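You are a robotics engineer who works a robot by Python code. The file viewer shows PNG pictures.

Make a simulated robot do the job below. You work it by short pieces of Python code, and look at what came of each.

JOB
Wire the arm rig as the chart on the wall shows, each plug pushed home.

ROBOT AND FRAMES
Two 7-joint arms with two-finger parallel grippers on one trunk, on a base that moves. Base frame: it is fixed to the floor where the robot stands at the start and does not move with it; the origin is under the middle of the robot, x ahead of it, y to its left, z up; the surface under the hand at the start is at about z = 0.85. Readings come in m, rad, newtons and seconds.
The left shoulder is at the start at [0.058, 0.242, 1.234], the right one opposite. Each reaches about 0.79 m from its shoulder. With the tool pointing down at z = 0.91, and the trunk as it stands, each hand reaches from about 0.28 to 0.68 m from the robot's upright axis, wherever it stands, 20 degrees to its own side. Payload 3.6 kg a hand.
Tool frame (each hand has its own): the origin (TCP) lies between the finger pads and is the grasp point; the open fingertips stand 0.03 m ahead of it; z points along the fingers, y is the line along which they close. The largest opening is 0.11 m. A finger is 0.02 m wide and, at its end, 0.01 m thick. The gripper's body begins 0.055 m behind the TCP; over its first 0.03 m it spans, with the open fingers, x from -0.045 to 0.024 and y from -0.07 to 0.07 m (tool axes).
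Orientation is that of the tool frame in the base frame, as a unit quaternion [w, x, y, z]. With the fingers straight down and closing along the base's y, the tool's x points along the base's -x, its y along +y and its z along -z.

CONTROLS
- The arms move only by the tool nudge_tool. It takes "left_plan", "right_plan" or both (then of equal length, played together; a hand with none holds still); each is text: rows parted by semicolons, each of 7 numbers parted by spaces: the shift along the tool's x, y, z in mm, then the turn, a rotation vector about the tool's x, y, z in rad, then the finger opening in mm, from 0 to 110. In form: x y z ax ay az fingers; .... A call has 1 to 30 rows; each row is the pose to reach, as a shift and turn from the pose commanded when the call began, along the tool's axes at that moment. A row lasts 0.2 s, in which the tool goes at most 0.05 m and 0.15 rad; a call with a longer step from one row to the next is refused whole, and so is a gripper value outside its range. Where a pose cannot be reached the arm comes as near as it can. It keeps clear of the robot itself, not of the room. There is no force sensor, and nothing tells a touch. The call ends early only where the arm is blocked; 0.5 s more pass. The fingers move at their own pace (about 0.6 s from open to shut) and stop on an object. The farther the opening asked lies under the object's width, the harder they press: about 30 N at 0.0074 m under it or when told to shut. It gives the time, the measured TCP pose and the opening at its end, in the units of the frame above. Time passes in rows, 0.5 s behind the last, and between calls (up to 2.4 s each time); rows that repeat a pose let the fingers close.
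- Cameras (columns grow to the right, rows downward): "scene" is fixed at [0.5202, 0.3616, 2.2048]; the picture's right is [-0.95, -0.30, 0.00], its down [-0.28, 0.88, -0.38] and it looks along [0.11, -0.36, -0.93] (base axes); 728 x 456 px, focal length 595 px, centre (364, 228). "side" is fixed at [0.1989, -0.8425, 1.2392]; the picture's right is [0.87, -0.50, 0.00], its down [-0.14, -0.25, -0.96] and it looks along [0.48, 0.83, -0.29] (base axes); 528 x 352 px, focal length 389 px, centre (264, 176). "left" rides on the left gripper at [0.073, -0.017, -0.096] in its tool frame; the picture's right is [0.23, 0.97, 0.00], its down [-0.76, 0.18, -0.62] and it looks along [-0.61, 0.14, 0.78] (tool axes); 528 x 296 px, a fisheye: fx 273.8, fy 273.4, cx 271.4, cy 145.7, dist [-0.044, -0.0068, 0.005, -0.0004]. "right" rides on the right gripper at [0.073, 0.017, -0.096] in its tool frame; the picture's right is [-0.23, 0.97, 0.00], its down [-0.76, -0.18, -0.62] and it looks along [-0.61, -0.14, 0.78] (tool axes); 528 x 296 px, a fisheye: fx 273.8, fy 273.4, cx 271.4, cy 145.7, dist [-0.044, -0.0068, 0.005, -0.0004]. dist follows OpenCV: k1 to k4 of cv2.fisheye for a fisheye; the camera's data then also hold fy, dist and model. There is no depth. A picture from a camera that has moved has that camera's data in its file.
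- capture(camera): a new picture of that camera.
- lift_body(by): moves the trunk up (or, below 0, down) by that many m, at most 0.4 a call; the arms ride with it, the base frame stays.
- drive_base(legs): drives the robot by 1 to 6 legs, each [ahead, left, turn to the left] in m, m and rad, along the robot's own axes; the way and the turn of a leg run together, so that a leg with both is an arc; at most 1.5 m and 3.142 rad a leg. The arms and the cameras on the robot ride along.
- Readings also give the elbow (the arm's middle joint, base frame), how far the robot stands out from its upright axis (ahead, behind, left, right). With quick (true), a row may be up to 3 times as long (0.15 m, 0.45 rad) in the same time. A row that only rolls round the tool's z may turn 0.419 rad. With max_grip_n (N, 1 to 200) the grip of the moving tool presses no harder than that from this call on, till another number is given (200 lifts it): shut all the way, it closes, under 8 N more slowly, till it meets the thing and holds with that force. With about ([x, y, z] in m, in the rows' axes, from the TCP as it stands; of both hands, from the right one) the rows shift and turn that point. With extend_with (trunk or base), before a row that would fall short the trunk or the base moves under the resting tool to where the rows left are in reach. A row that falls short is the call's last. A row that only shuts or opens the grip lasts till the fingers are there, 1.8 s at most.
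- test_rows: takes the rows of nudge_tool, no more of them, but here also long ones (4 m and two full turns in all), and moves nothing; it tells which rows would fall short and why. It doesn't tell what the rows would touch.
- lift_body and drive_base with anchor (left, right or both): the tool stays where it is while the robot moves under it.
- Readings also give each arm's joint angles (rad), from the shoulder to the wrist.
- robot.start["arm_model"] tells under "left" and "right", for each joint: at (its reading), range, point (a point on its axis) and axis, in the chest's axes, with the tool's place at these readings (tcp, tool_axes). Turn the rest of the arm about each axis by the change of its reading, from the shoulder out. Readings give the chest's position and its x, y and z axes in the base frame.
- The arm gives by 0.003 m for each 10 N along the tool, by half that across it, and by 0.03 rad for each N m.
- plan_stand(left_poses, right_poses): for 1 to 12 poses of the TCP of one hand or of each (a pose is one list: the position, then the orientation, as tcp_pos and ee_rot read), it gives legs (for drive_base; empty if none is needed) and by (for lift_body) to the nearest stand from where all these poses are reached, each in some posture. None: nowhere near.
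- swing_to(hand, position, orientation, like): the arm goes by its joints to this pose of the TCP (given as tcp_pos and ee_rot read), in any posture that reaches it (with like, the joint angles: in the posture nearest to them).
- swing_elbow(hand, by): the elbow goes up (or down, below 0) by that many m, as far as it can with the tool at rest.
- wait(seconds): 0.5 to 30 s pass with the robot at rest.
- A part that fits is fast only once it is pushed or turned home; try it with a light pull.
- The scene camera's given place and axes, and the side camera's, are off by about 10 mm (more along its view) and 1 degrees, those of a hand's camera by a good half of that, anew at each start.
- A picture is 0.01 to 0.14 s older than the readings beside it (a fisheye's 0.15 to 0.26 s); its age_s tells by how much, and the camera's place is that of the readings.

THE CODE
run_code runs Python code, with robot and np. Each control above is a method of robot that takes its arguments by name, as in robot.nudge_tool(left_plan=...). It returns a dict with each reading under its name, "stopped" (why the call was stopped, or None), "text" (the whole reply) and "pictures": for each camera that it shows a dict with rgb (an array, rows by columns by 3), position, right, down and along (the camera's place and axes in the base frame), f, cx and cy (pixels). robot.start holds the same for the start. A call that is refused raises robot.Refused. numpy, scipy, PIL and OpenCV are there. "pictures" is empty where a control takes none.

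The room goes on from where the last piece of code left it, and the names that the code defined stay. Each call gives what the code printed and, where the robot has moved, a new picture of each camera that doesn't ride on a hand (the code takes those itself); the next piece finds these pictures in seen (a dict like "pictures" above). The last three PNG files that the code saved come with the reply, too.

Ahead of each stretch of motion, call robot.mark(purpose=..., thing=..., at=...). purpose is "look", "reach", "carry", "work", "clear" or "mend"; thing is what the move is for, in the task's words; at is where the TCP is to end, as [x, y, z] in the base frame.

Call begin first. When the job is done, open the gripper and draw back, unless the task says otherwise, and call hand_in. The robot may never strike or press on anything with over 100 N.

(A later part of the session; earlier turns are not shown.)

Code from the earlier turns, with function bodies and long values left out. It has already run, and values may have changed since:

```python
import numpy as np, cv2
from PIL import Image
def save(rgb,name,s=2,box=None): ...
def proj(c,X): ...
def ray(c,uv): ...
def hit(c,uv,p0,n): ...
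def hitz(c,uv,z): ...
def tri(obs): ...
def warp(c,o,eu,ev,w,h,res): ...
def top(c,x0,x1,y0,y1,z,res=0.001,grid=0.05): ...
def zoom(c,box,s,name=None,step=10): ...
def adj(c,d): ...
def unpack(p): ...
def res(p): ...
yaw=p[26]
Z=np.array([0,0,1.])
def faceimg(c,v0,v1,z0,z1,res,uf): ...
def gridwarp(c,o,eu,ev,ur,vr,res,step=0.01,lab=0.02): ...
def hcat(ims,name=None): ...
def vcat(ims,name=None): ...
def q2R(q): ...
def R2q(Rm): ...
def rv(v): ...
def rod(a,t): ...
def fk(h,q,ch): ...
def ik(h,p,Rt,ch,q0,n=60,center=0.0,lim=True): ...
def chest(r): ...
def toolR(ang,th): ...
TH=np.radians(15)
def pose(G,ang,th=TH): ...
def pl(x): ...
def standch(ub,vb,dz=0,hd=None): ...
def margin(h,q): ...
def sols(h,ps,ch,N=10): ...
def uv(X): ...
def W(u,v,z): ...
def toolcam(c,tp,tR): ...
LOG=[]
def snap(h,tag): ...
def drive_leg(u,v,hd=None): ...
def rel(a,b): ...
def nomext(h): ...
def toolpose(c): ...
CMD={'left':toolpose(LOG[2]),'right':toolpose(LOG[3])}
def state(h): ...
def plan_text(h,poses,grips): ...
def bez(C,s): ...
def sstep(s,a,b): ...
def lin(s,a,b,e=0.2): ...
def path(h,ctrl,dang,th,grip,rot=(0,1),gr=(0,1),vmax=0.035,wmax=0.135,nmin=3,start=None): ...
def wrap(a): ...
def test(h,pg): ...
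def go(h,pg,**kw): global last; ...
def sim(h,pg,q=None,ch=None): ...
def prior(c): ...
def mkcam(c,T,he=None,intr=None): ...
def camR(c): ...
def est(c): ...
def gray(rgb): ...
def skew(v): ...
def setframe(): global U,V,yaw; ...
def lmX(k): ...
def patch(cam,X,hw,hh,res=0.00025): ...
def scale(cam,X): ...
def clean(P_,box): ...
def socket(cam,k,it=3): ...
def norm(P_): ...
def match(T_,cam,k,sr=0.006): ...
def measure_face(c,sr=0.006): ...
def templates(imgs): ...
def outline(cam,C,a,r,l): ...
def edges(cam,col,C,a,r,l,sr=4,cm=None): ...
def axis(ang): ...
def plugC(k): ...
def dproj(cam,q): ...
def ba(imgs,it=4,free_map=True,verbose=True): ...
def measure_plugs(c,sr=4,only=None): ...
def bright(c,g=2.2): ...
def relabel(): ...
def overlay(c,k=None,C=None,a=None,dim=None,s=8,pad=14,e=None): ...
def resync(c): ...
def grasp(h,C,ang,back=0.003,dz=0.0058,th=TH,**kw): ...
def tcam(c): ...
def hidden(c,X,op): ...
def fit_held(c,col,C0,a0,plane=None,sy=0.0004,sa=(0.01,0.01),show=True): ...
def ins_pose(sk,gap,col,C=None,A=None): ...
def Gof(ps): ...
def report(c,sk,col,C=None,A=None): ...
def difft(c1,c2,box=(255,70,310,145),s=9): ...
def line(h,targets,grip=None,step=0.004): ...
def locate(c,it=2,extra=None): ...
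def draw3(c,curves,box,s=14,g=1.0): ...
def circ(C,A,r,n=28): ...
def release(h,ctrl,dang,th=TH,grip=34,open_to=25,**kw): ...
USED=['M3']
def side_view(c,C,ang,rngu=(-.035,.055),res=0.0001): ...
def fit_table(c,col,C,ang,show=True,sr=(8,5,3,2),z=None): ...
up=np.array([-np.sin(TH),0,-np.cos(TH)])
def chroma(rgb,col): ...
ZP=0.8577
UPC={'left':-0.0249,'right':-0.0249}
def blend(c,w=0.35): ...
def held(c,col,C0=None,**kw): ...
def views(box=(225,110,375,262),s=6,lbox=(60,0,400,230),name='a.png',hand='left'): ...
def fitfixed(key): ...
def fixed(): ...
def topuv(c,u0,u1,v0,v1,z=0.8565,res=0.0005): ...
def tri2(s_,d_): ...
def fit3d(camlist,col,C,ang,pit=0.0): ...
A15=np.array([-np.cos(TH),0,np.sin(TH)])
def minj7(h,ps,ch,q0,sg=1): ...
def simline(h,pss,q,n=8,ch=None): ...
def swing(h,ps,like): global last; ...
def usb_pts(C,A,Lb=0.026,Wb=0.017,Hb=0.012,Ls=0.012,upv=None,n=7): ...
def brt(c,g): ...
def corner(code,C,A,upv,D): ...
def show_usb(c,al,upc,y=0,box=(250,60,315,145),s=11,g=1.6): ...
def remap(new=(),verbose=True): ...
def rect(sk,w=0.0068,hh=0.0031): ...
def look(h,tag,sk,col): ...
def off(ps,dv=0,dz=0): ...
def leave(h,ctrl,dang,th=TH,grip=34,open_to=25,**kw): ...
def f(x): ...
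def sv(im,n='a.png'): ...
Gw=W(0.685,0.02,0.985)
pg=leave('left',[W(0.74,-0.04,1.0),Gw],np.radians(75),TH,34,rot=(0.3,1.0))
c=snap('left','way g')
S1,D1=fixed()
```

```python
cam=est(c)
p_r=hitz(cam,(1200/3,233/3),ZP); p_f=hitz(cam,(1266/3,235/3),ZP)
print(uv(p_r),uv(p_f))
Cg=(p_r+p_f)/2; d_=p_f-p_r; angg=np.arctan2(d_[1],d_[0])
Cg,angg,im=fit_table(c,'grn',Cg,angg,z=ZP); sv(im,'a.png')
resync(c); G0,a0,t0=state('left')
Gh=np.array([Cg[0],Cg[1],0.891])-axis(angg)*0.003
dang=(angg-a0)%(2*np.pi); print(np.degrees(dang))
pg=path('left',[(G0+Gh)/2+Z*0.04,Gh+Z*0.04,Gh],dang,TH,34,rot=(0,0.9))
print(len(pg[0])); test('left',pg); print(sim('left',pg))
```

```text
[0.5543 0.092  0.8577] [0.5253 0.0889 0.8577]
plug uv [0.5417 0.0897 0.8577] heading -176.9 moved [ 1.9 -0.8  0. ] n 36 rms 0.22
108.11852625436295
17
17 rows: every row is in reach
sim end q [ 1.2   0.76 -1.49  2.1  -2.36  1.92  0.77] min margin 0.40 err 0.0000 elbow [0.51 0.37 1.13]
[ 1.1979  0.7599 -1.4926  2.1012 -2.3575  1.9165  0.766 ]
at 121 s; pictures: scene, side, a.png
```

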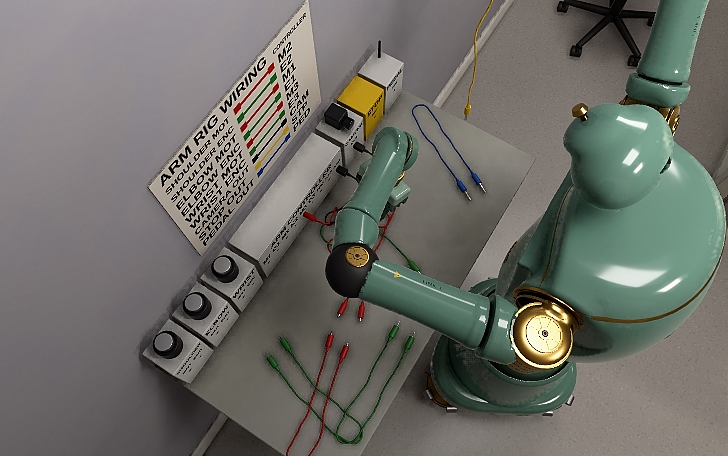

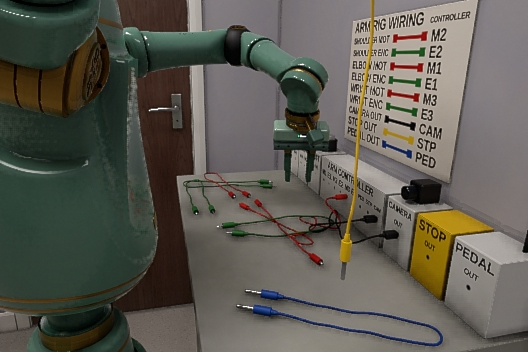

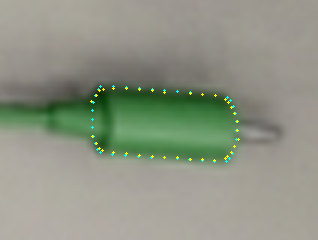

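```python
robot.mark(purpose='reach',thing='green lead plug for E3',at=[float(x) for x in Cg])
go('left',pg)
a=snap('left','hover g1'); a['used']=list(USED)
try: locate(a)
except Exception as e: print('no face',e); blend(a)
print((uv(a['T'][0]-CMD['left'][0])*1e3).round(1))
Cg2,angg2,im=fit_table(a,'grn',Cg,angg,z=ZP); sv(im,'a.png')
sv(Image.fromarray(brt(a,1.3)['rgb']).resize((1056,592),Image.BICUBIC),'b.png')
```

```text
t 124.6 stopped None err uvz mm [-1.5  1.2 -0.1] grip 0.0342 q [1.223, 0.77, -1.508, 2.112, -2.332, 1.904, 0.777]
[-1.2  1.9 -0. ]
plug uv [0.5441 0.0908 0.8577] heading -176.3 moved [2.4 1.1 0. ] n 35 rms 0.53
at 125 s; pictures: scene, side, a.png, b.png
```

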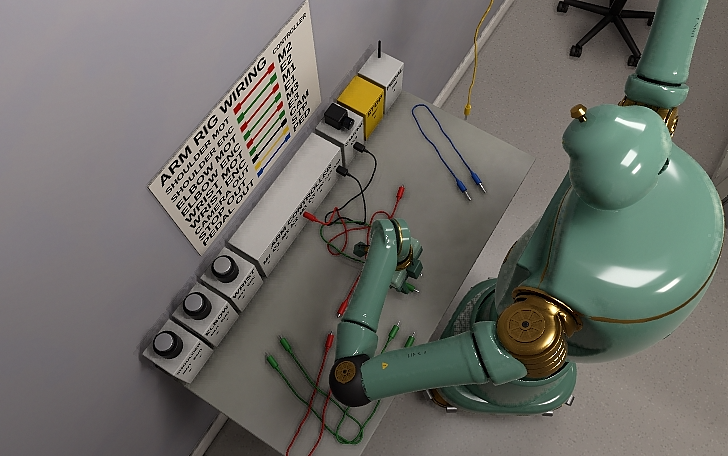

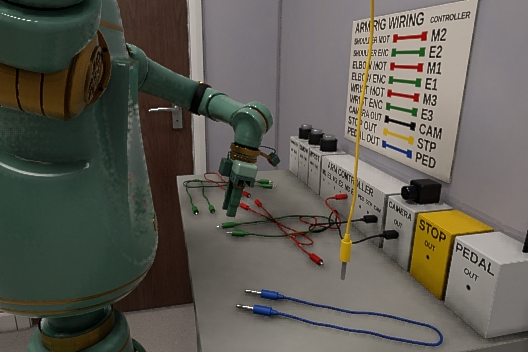

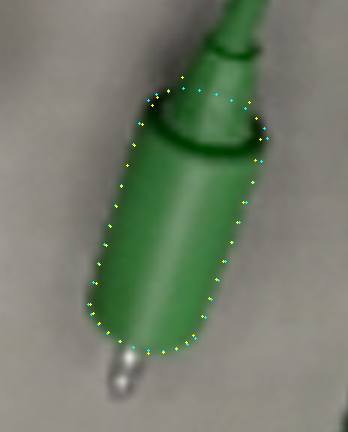

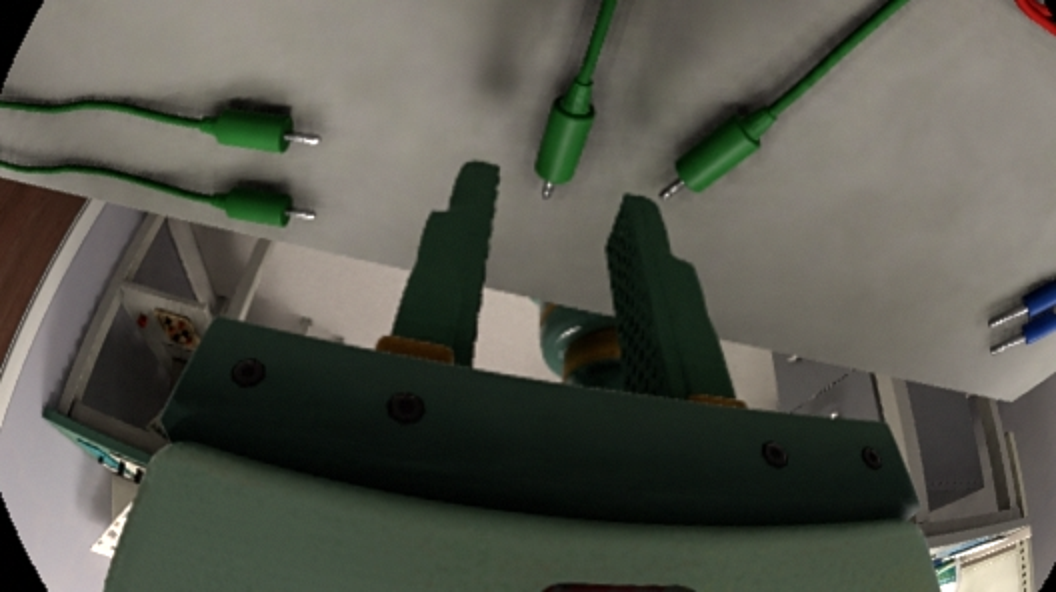

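```python
tipg2=uv(hitz(est(a),(331,97),ZP)); print(tipg2)
assert uv(Cg2)[1]-tipg2[1]>0.030
resync(a); grasp('left',Cg2,angg2,dz=0.0047)
b=snap('left','grip g1'); b['used']=list(USED); blend(b)
HC,HA,im=held(b,'grn'); 
sv(hcat([zoom(brt(LOG[6],1.6),(250,70,315,150),7),zoom(brt(b,1.6),(250,70,315,150),7)]),'b.png'); sv(im,'a.png')
```

```text
[0.5332 0.0508 0.8577]
shift [  3.8  -0.7 -36.3] turn 0.5
t 126.7 stopped None err uvz mm [ 1.1  1.  -0.2] grip 0.0128 q [1.162, 0.745, -1.538, 2.037, -2.377, 1.838, 0.773]
held C [-1.97  0.41 26.29] yaw/pitch [ 0.002 -0.004] n 12 rms 0.32
along 8.71
at 127 s; pictures: scene, side, b.png, a.png
```

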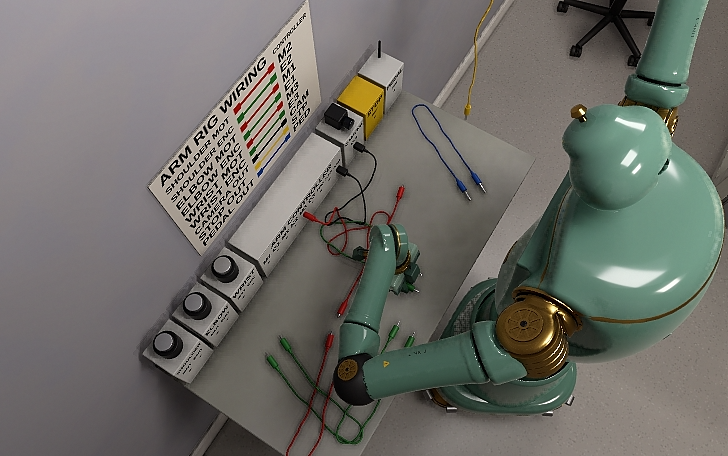

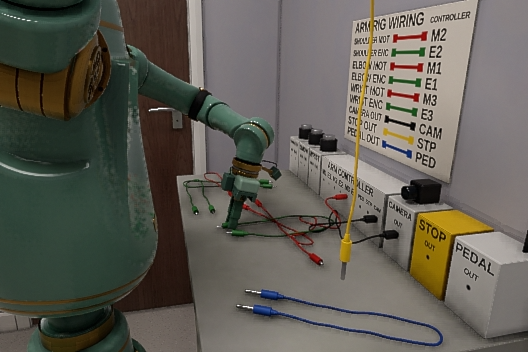

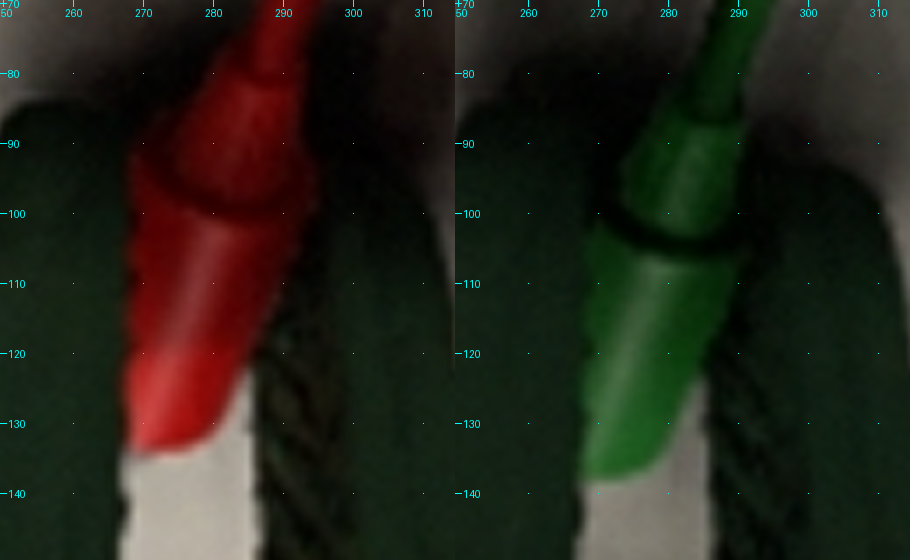

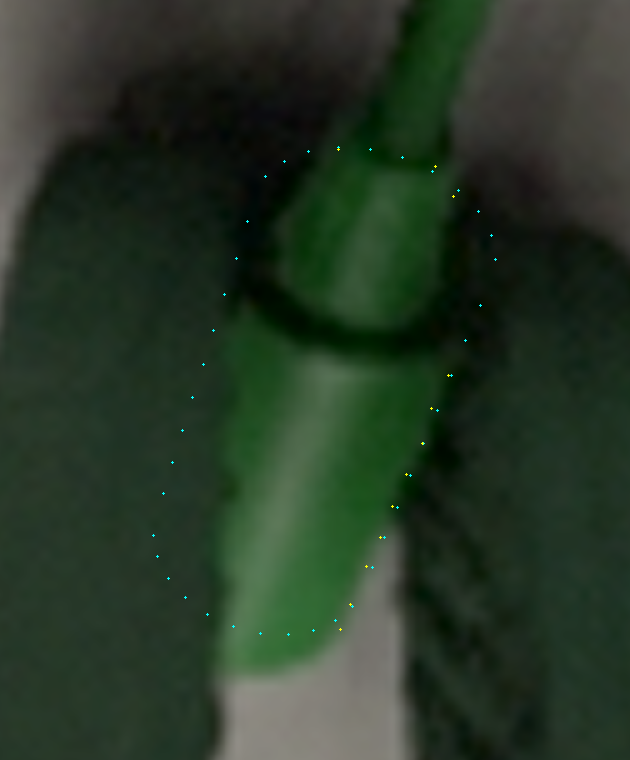

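```python
for i in (6,15,24,27,33,len(LOG)-1):
    c_=LOG[i]; print(c_['tag'],np.round(c_['tcp'][2],4),np.round(prior(c_)[0][2],4),np.round(c_['T'][0][2],4) if 'T' in c_ else None, 'tilt %.2f'%np.degrees(np.arccos(-c_['Rt'][2,2])))
HC,HA,im=held(b,'grn',C0=A15*0.012+up*UPC['left']); sv(im,'a.png')
```

```text
grasp redC2 0.8818 0.8822 0.882 tilt 14.86
grasp yel2 0.8824 0.8822 0.8822 tilt 14.96
grasp redC1 0.882 0.8819 0.8819 tilt 15.06
grasp k1 0.882 0.881 0.882 tilt 19.57
grip k2 0.8817 0.8812 0.8818 tilt 20.37
grip g1 0.8806 0.8811 0.881 tilt 15.16
held C [-5.56  0.41 27.25] yaw/pitch [-0.001 -0.009] n 14 rms 0.17
along 12.42
at 127 s; pictures: a.png
```

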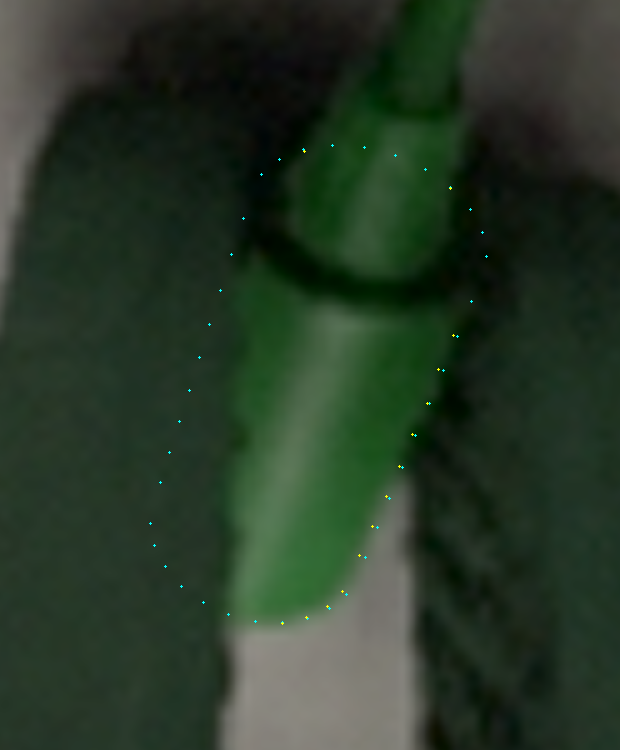

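```python
HA=A15; HC=A15*0.0129+up*UPC['left']; LOGg1=b
G0,a0,t0=state('left')
st=[(W(0.63,0.25,1.13),np.radians(85),0.45),(W(0.66,0.28,1.25),np.radians(60),0.75),(W(0.68,0.26,1.38),np.radians(40),0.95),(W(0.64,0.16,1.52),np.radians(26),1.05)]
pg=path('left',[G0+Z*0.12,W(0.60,0.2,1.06),st[0][0]],wrap(yaw+st[0][1]-a0),st[0][2],0,rot=(0.15,1),vmax=0.03)
print(len(pg[0]),np.degrees(wrap(yaw+st[0][1]-a0)))
allp=list(pg[0]); prev=st[0]
for s_ in st[1:]:
    p_=path('left',[s_[0]],s_[1]-prev[1],s_[2],0,vmax=0.03,start=(prev[0],yaw+prev[1],prev[2],0)); allp+=p_[0]; prev=s_
    sim('left',(allp,[0]*len(allp)))
test('left',(allp[::2]+[allp[-1]],[0]*(len(allp[::2])+1)))
```

```text
18 -98.7380630008228
sim end q [ 2.67  0.86 -2.12  2.11 -2.49  2.39 -2.02] min margin 0.30 err 0.0000 elbow [0.42 0.39 1.41]
sim end q [ 2.8   0.83 -1.95  1.99 -2.56  2.34 -2.46] min margin 0.16 err 0.0000 elbow [0.4  0.39 1.43]
sim end q [ 2.94  0.57 -1.74  1.67 -2.44  2.38 -2.75] min margin 0.03 err 0.0000 elbow [0.38 0.32 1.49]
21 rows: every row is in reach
at 127 s; pictures: scene, side
```

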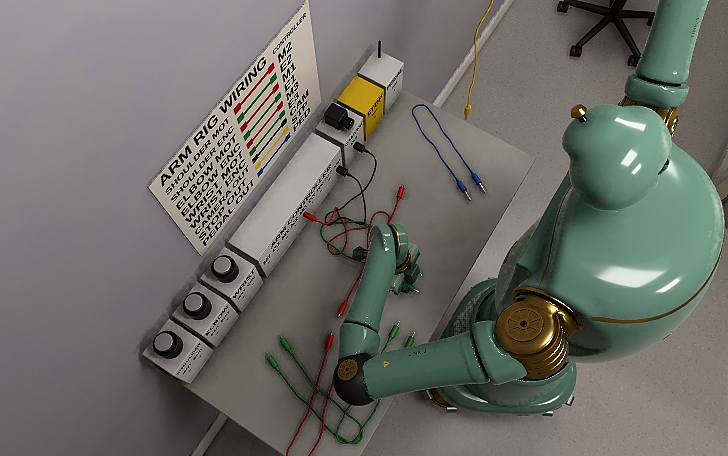

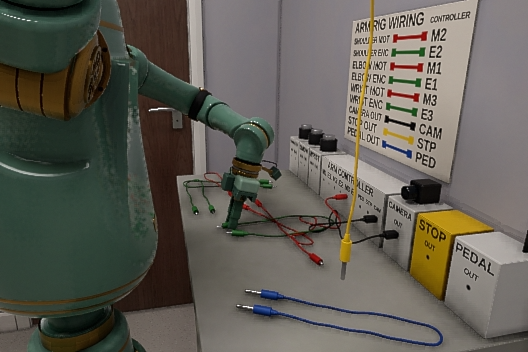

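```python
robot.mark(purpose='carry',thing='green lead, drawn out of the other leads',at=[float(x) for x in pg[0][-1][0]])
go('left',pg)
def watch(box=(190,60,420,300),s=5,top=(0.44,0.9,-0.3,0.45)):
    global S1,D1
    S1=dict(S1); D1=dict(D1); S1,D1=fixed()
    sv(zoom(bright(D1),box,s,step=20),'b.png'); sv(topuv(S1,*top,res=0.0006),'a.png')
watch()
```

```text
t 130.7 stopped None err uvz mm [ 0.3 -2.6  1.6] grip 0.0128 q [2.363, 0.878, -2.063, 2.115, -2.241, 2.262, -1.388]
at 131 s; pictures: scene, side, b.png, a.png
```

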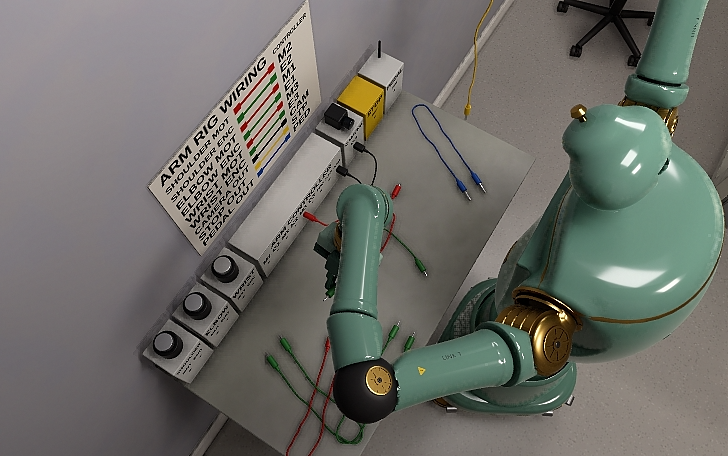

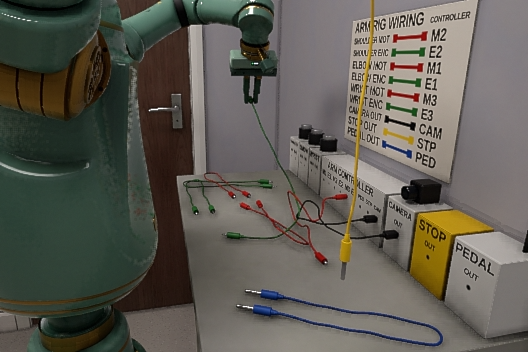

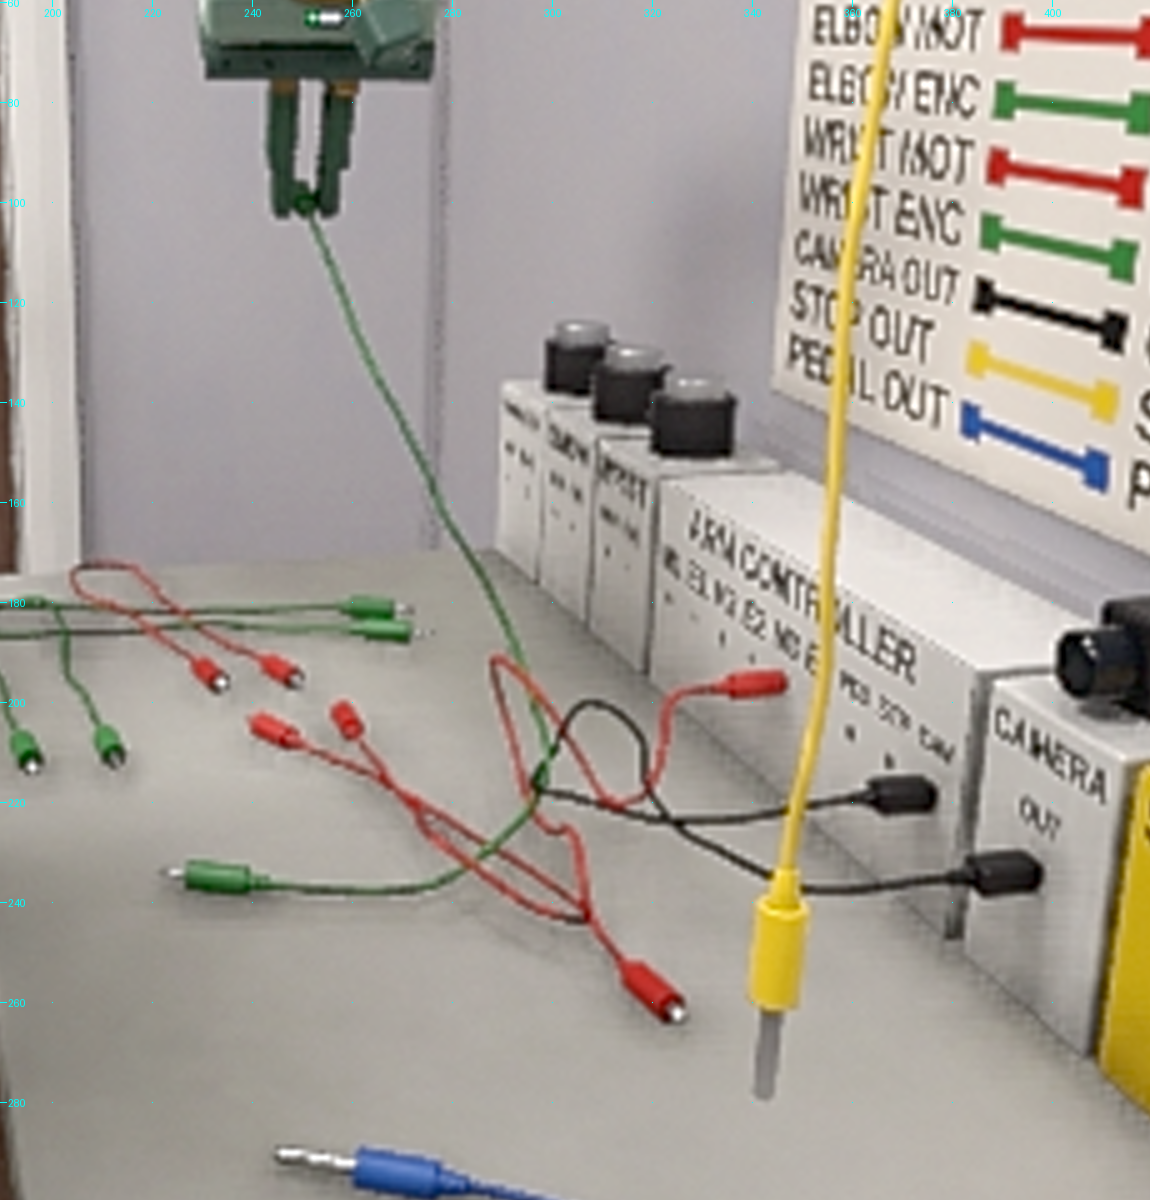

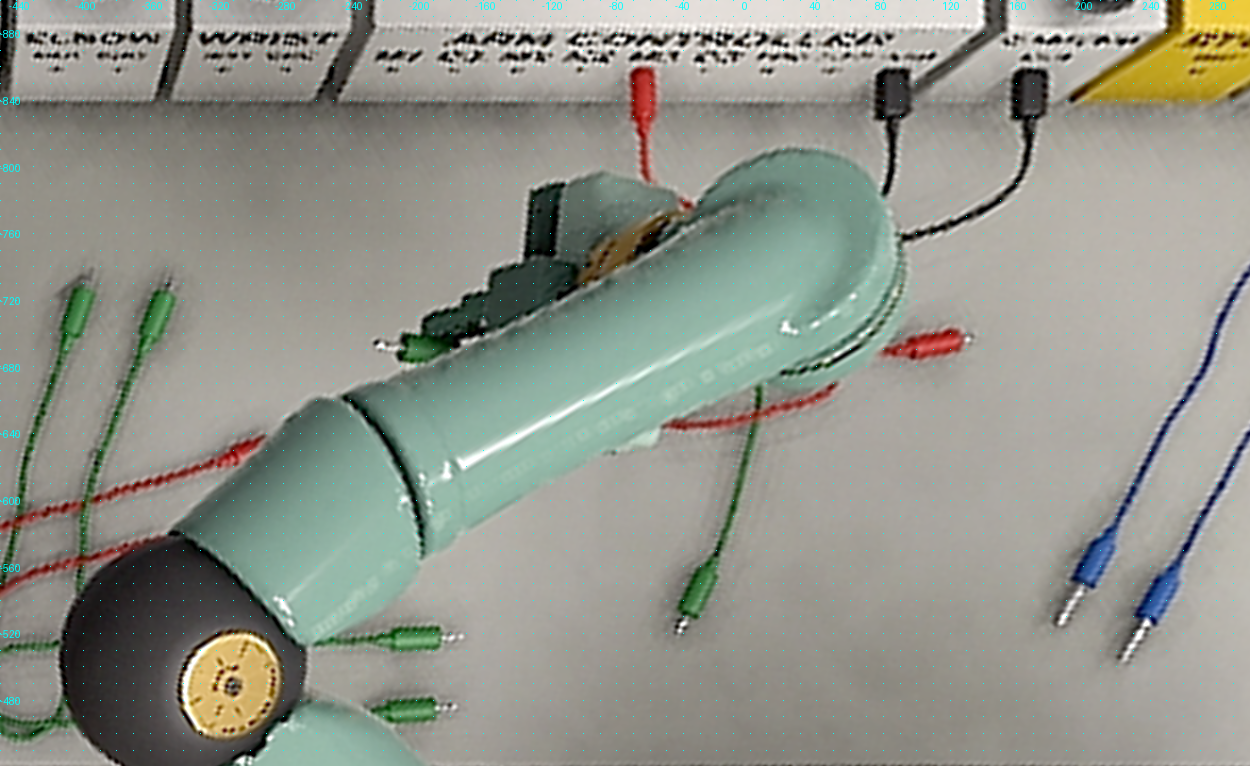

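```python
G0,a0,t0=state('left')
pg=path('left',[W(0.66,0.23,1.28)],wrap(yaw+np.radians(70)-a0),0.75,0,vmax=0.022)
print(len(pg[0])); test('left',pg)
go('left',pg); watch(box=(220,120,420,290),s=6)
```

```text
9
9 rows: every row is in reach
t 133.8 stopped None err uvz mm [ 0.3 -0.9 -2.3] grip 0.0128 q [2.724, 0.579, -2.176, 1.937, -2.265, 2.389, -1.852]
at 134 s; pictures: scene, side, b.png, a.png
```

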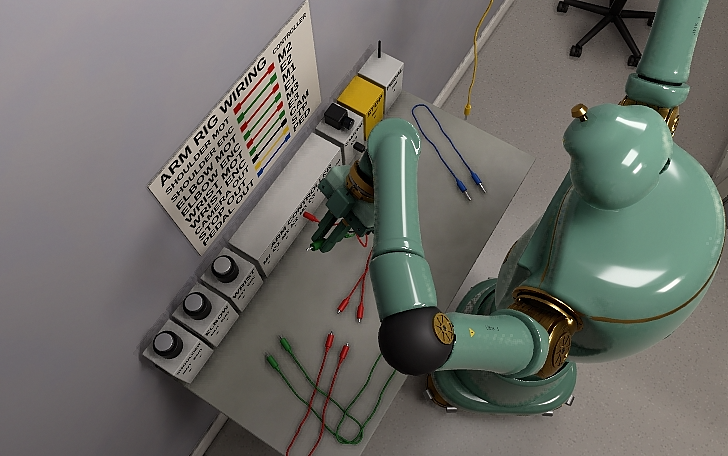

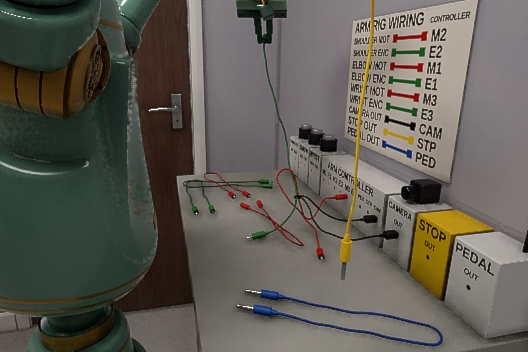

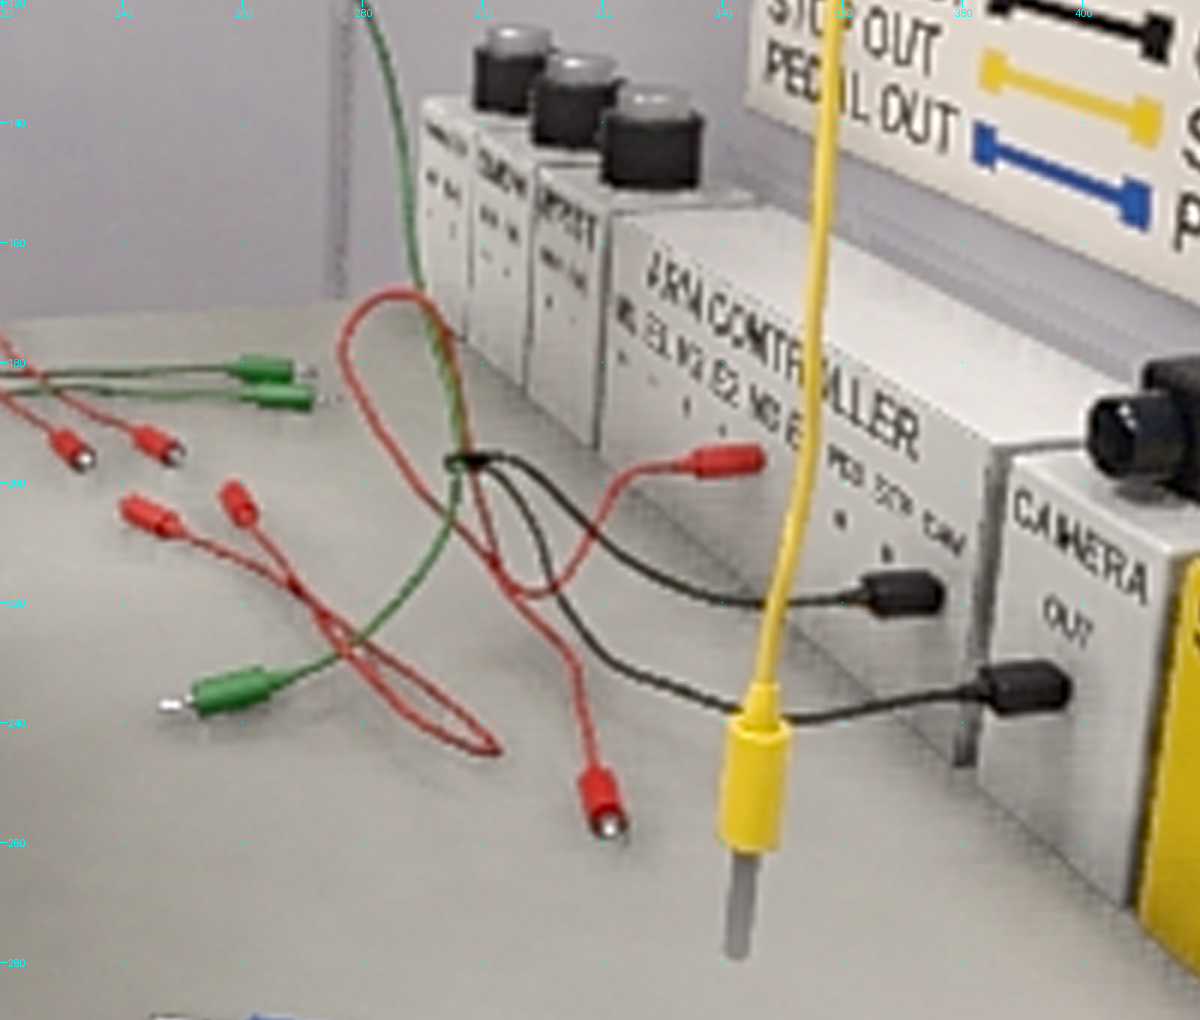

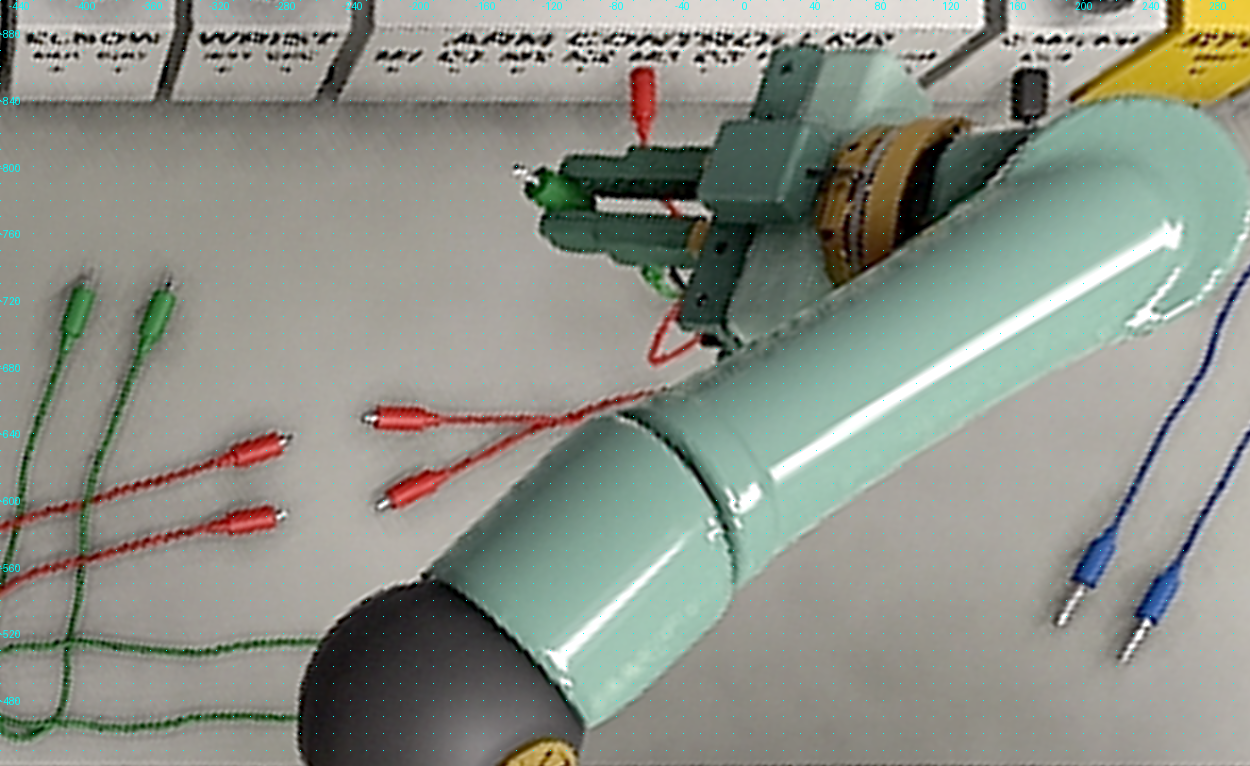

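```python
G0,a0,t0=state('left')
pg=path('left',[W(0.68,0.20,1.35),W(0.70,0.11,1.43)],wrap(yaw+np.radians(52)-a0),0.95,0,vmax=0.022)
print(len(pg[0])); test('left',pg); sim('left',pg)
go('left',pg); watch(box=(220,100,420,290),s=6)
```

```text
11
11 rows: every row is in reach
sim end q [ 2.8   0.2  -2.01  1.46 -2.39  2.47 -2.37] min margin 0.17 err 0.0000 elbow [0.43 0.21 1.51]
t 136.6 stopped None err uvz mm [ 1.2 -2.4  1.3] grip 0.0128 q [2.868, 0.162, -2.11, 1.463, -2.208, 2.328, -2.279]
at 137 s; pictures: scene, side, b.png, a.png
```

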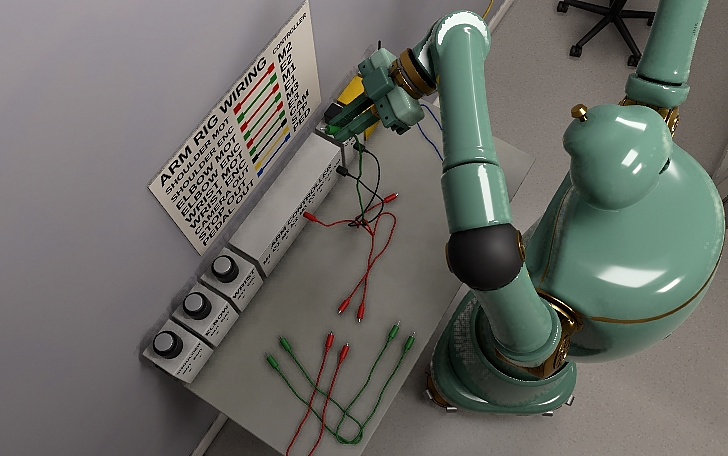

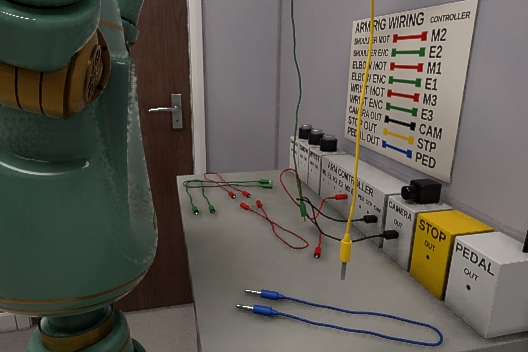

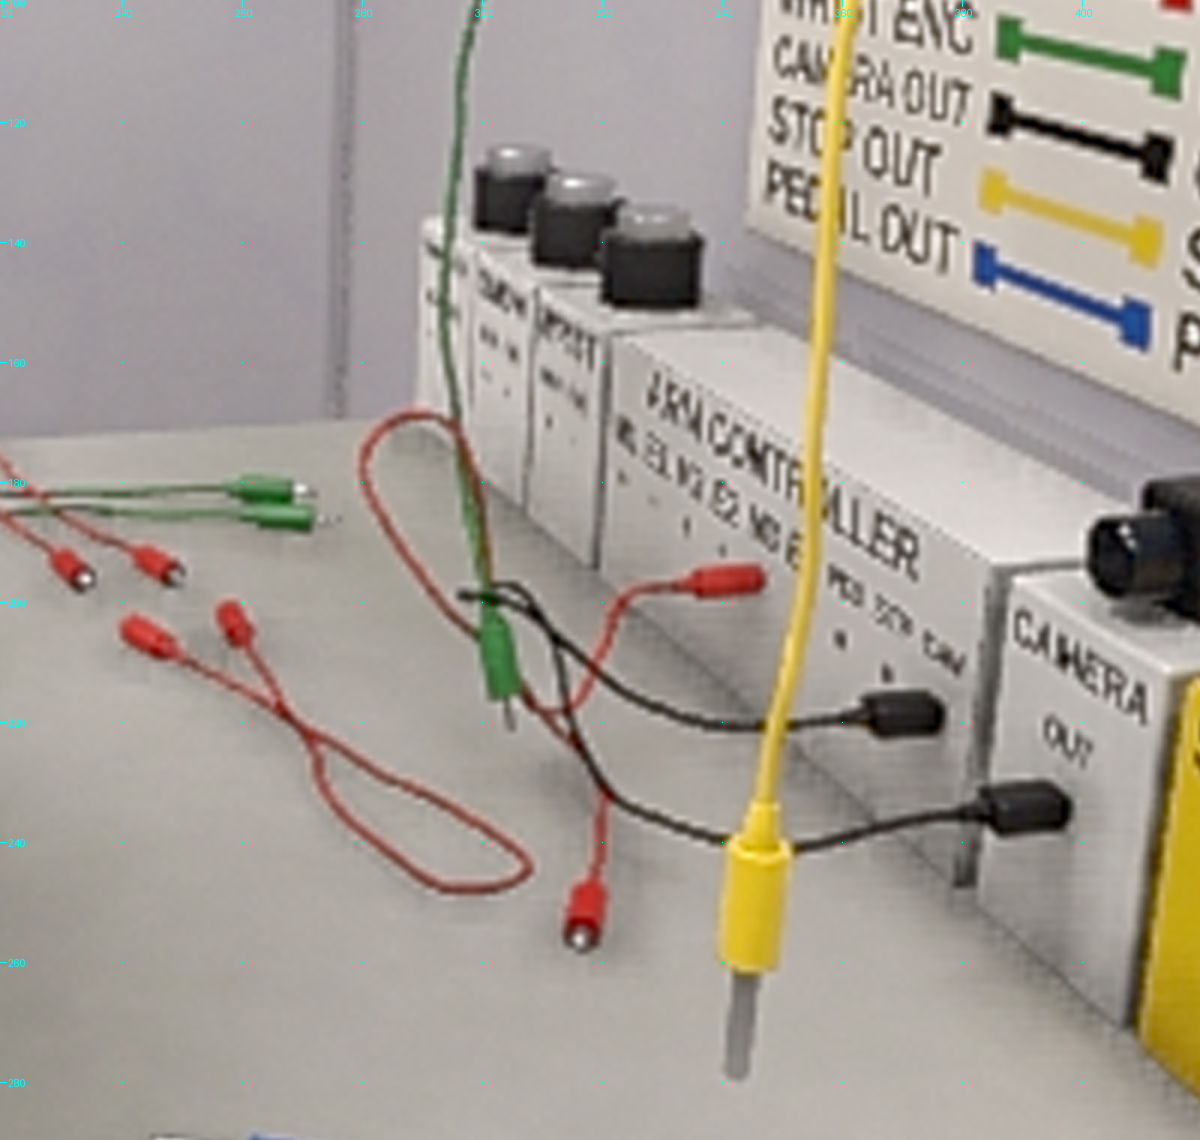

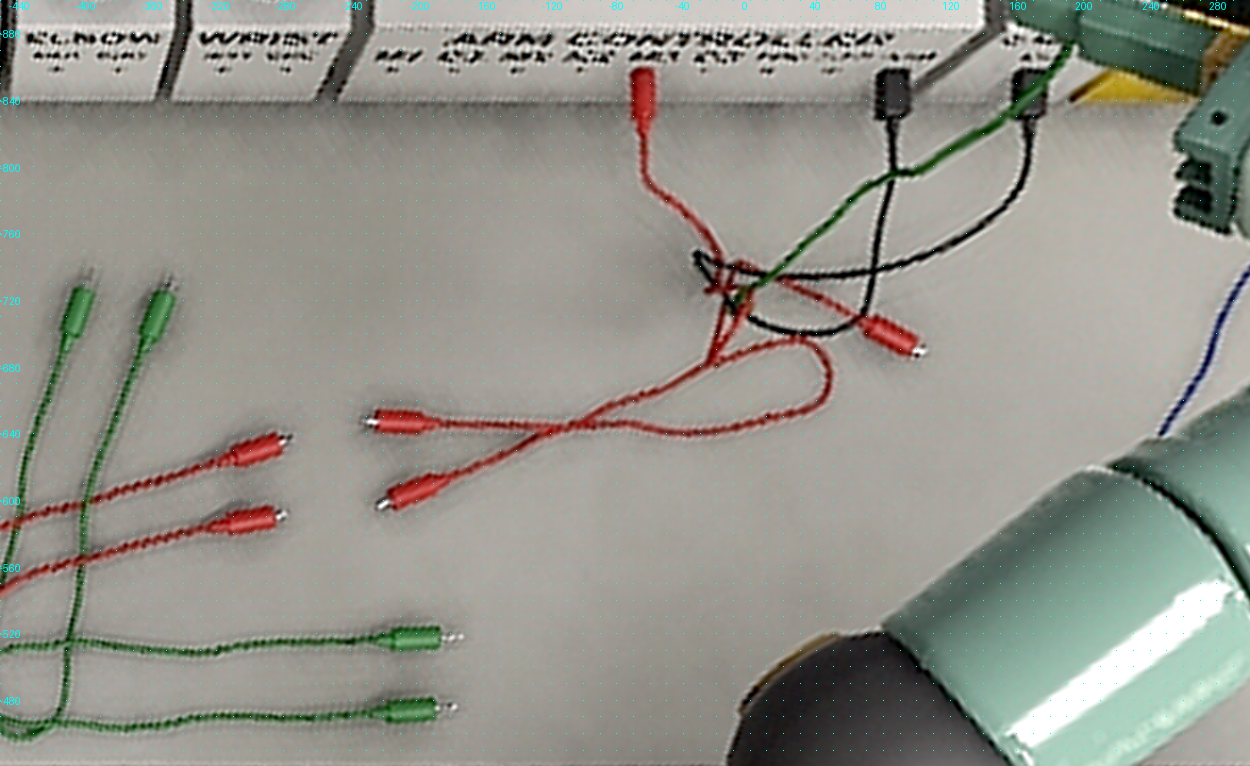

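```python
G0,a0,t0=state('left')
pg=path('left',[W(0.685,0.07,1.535)],wrap(yaw+np.radians(42)-a0),1.05,0,vmax=0.018)
print(len(pg[0])); test('left',pg); sim('left',pg)
go('left',pg); watch(box=(220,100,420,290),s=6)
```

```text
9
9 rows: every row is in reach
sim end q [ 2.92  0.06 -1.97  1.16 -2.38  2.42 -2.69] min margin 0.05 err 0.0000 elbow [0.4  0.17 1.53]
t 138.9 stopped None err uvz mm [-0.7 -4.  -0.3] grip 0.0128 q [2.964, 0.042, -2.046, 1.162, -2.255, 2.337, -2.632]
at 139 s; pictures: scene, side, b.png, a.png
```

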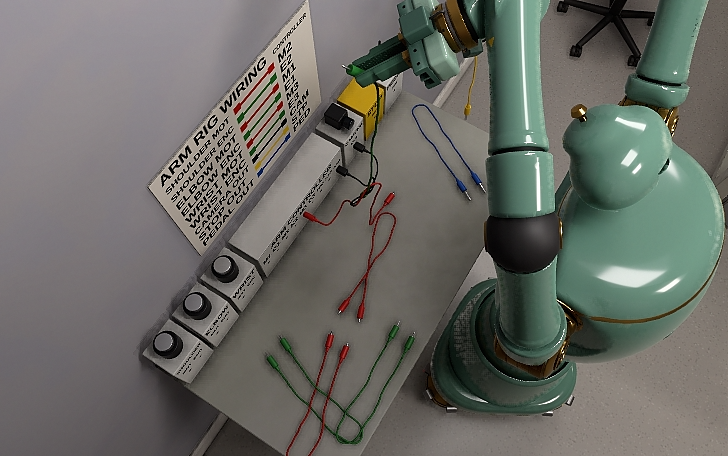

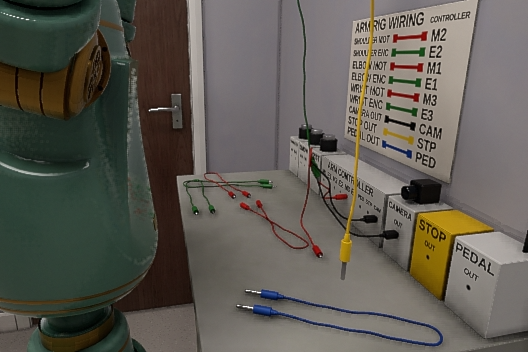

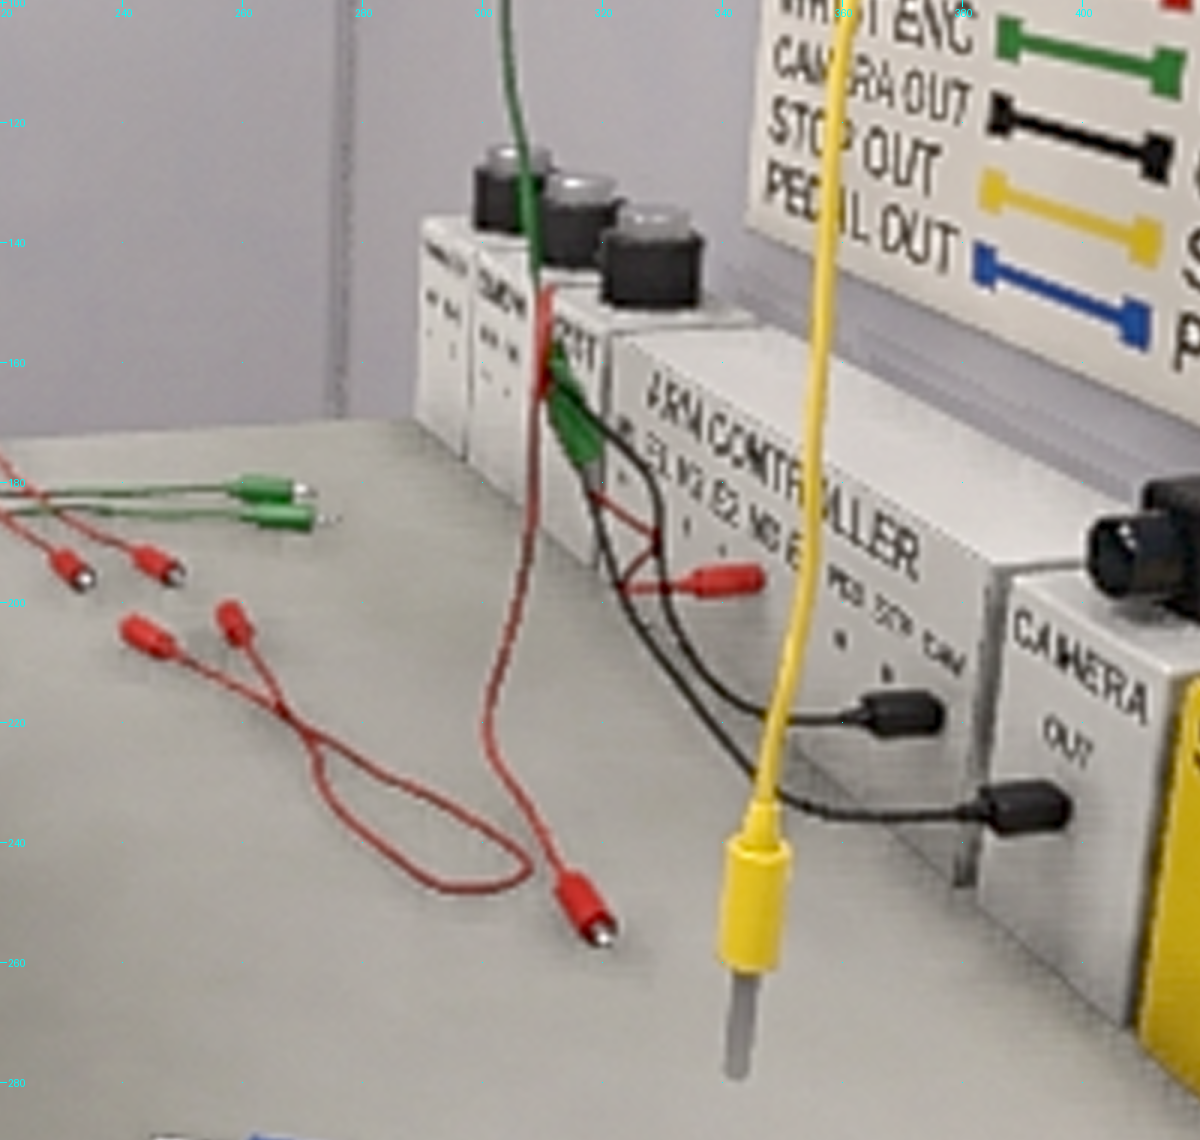

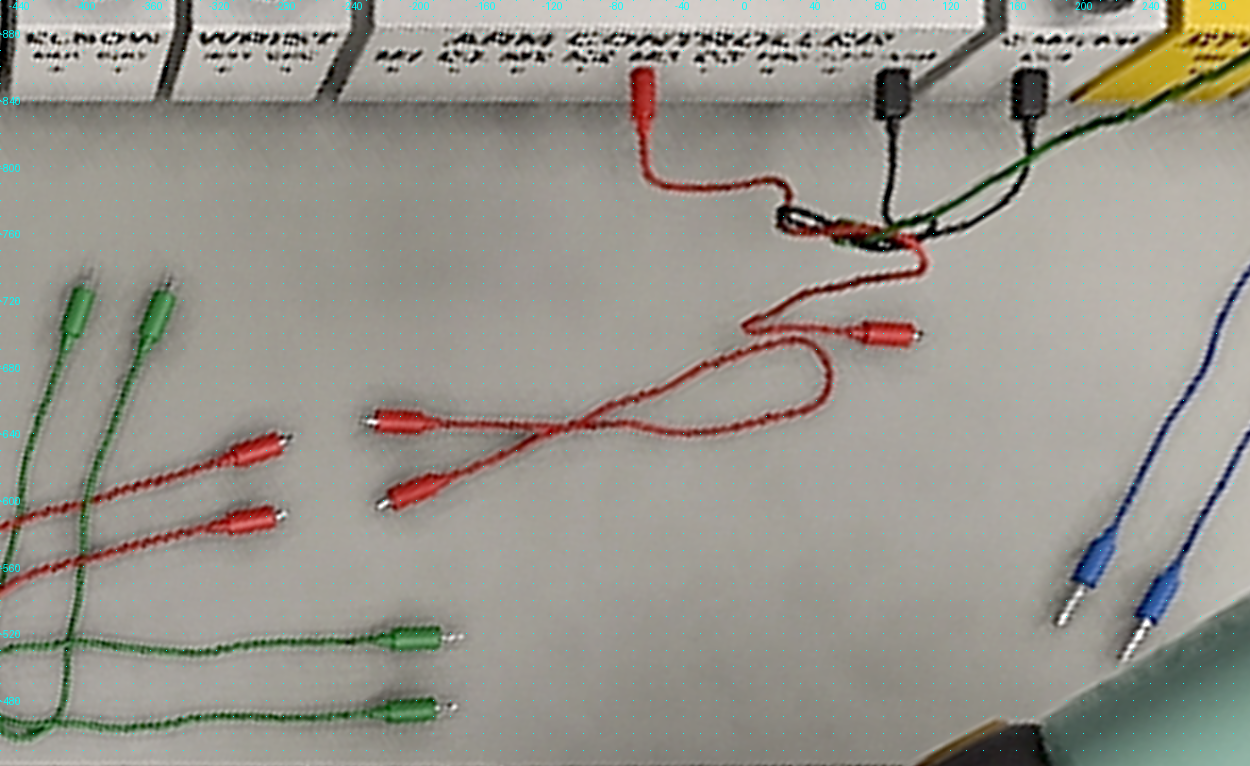

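```python
acc=[fixed() for _ in range(6)]
Dm=dict(acc[0][1],rgb=np.mean([x[1]['rgb'] for x in acc],0).astype(np.uint8)); Sm=dict(acc[0][0],rgb=np.mean([x[0]['rgb'] for x in acc],0).astype(np.uint8))
sv(hcat([zoom(bright(Dm),(290,130,350,210),12,step=20),zoom(bright(Sm),(335,155,405,225),12,step=20)]),'a.png')
c=snap('left','watch'); sv(Image.fromarray(brt(c,1.0)['rgb']).resize((1056,592),Image.BICUBIC),'b.png')
print(uv(tri2((366,192),(314,168))))
G0,a0,t0=state('left')
for tg,hd,th in ((W(0.685,0.09,1.60),45,1.1),(W(0.67,0.14,1.60),45,1.1),(W(0.66,0.12,1.66),50,1.2)):
    pg=path('left',[tg],wrap(yaw+np.radians(hd)-a0),th,0,vmax=0.018); test('left',pg); sim('left',pg)
```

```text
[ 0.7155 -0.002   1.0123] [array([0.1, 0.1]), array([ 0.1, -0.1])]
[ 0.7155 -0.002   1.0123]
6 rows: every row is in reach
sim end q [ 2.95 -0.07 -2.12  0.8  -2.36  2.39 -2.94] min margin 0.01 err 0.0000 elbow [0.39 0.13 1.53]
8 rows: every row is in reach
sim end q [ 2.97  0.12 -2.04  1.02 -2.47  2.44 -2.93] min margin 0.00 err 0.0136 elbow [0.39 0.19 1.53]
10 rows: left hand would fall short: row 7, 8, 9, 10 (row 7: joint 1, 7 at its end (1 is at the shoulder); short by 0.016 m and 0.035 rad; another posture of the arm reaches the last pose; with extend_with the robot looks for a place from which the rows are in reach)
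sim end q [ 2.97 -0.23 -2.52  0.49 -2.07  2.29 -3.  ] min margin 0.00 err 0.0355 elbow [0.39 0.09 1.52]
at 139 s; pictures: scene, side, a.png, b.png
```

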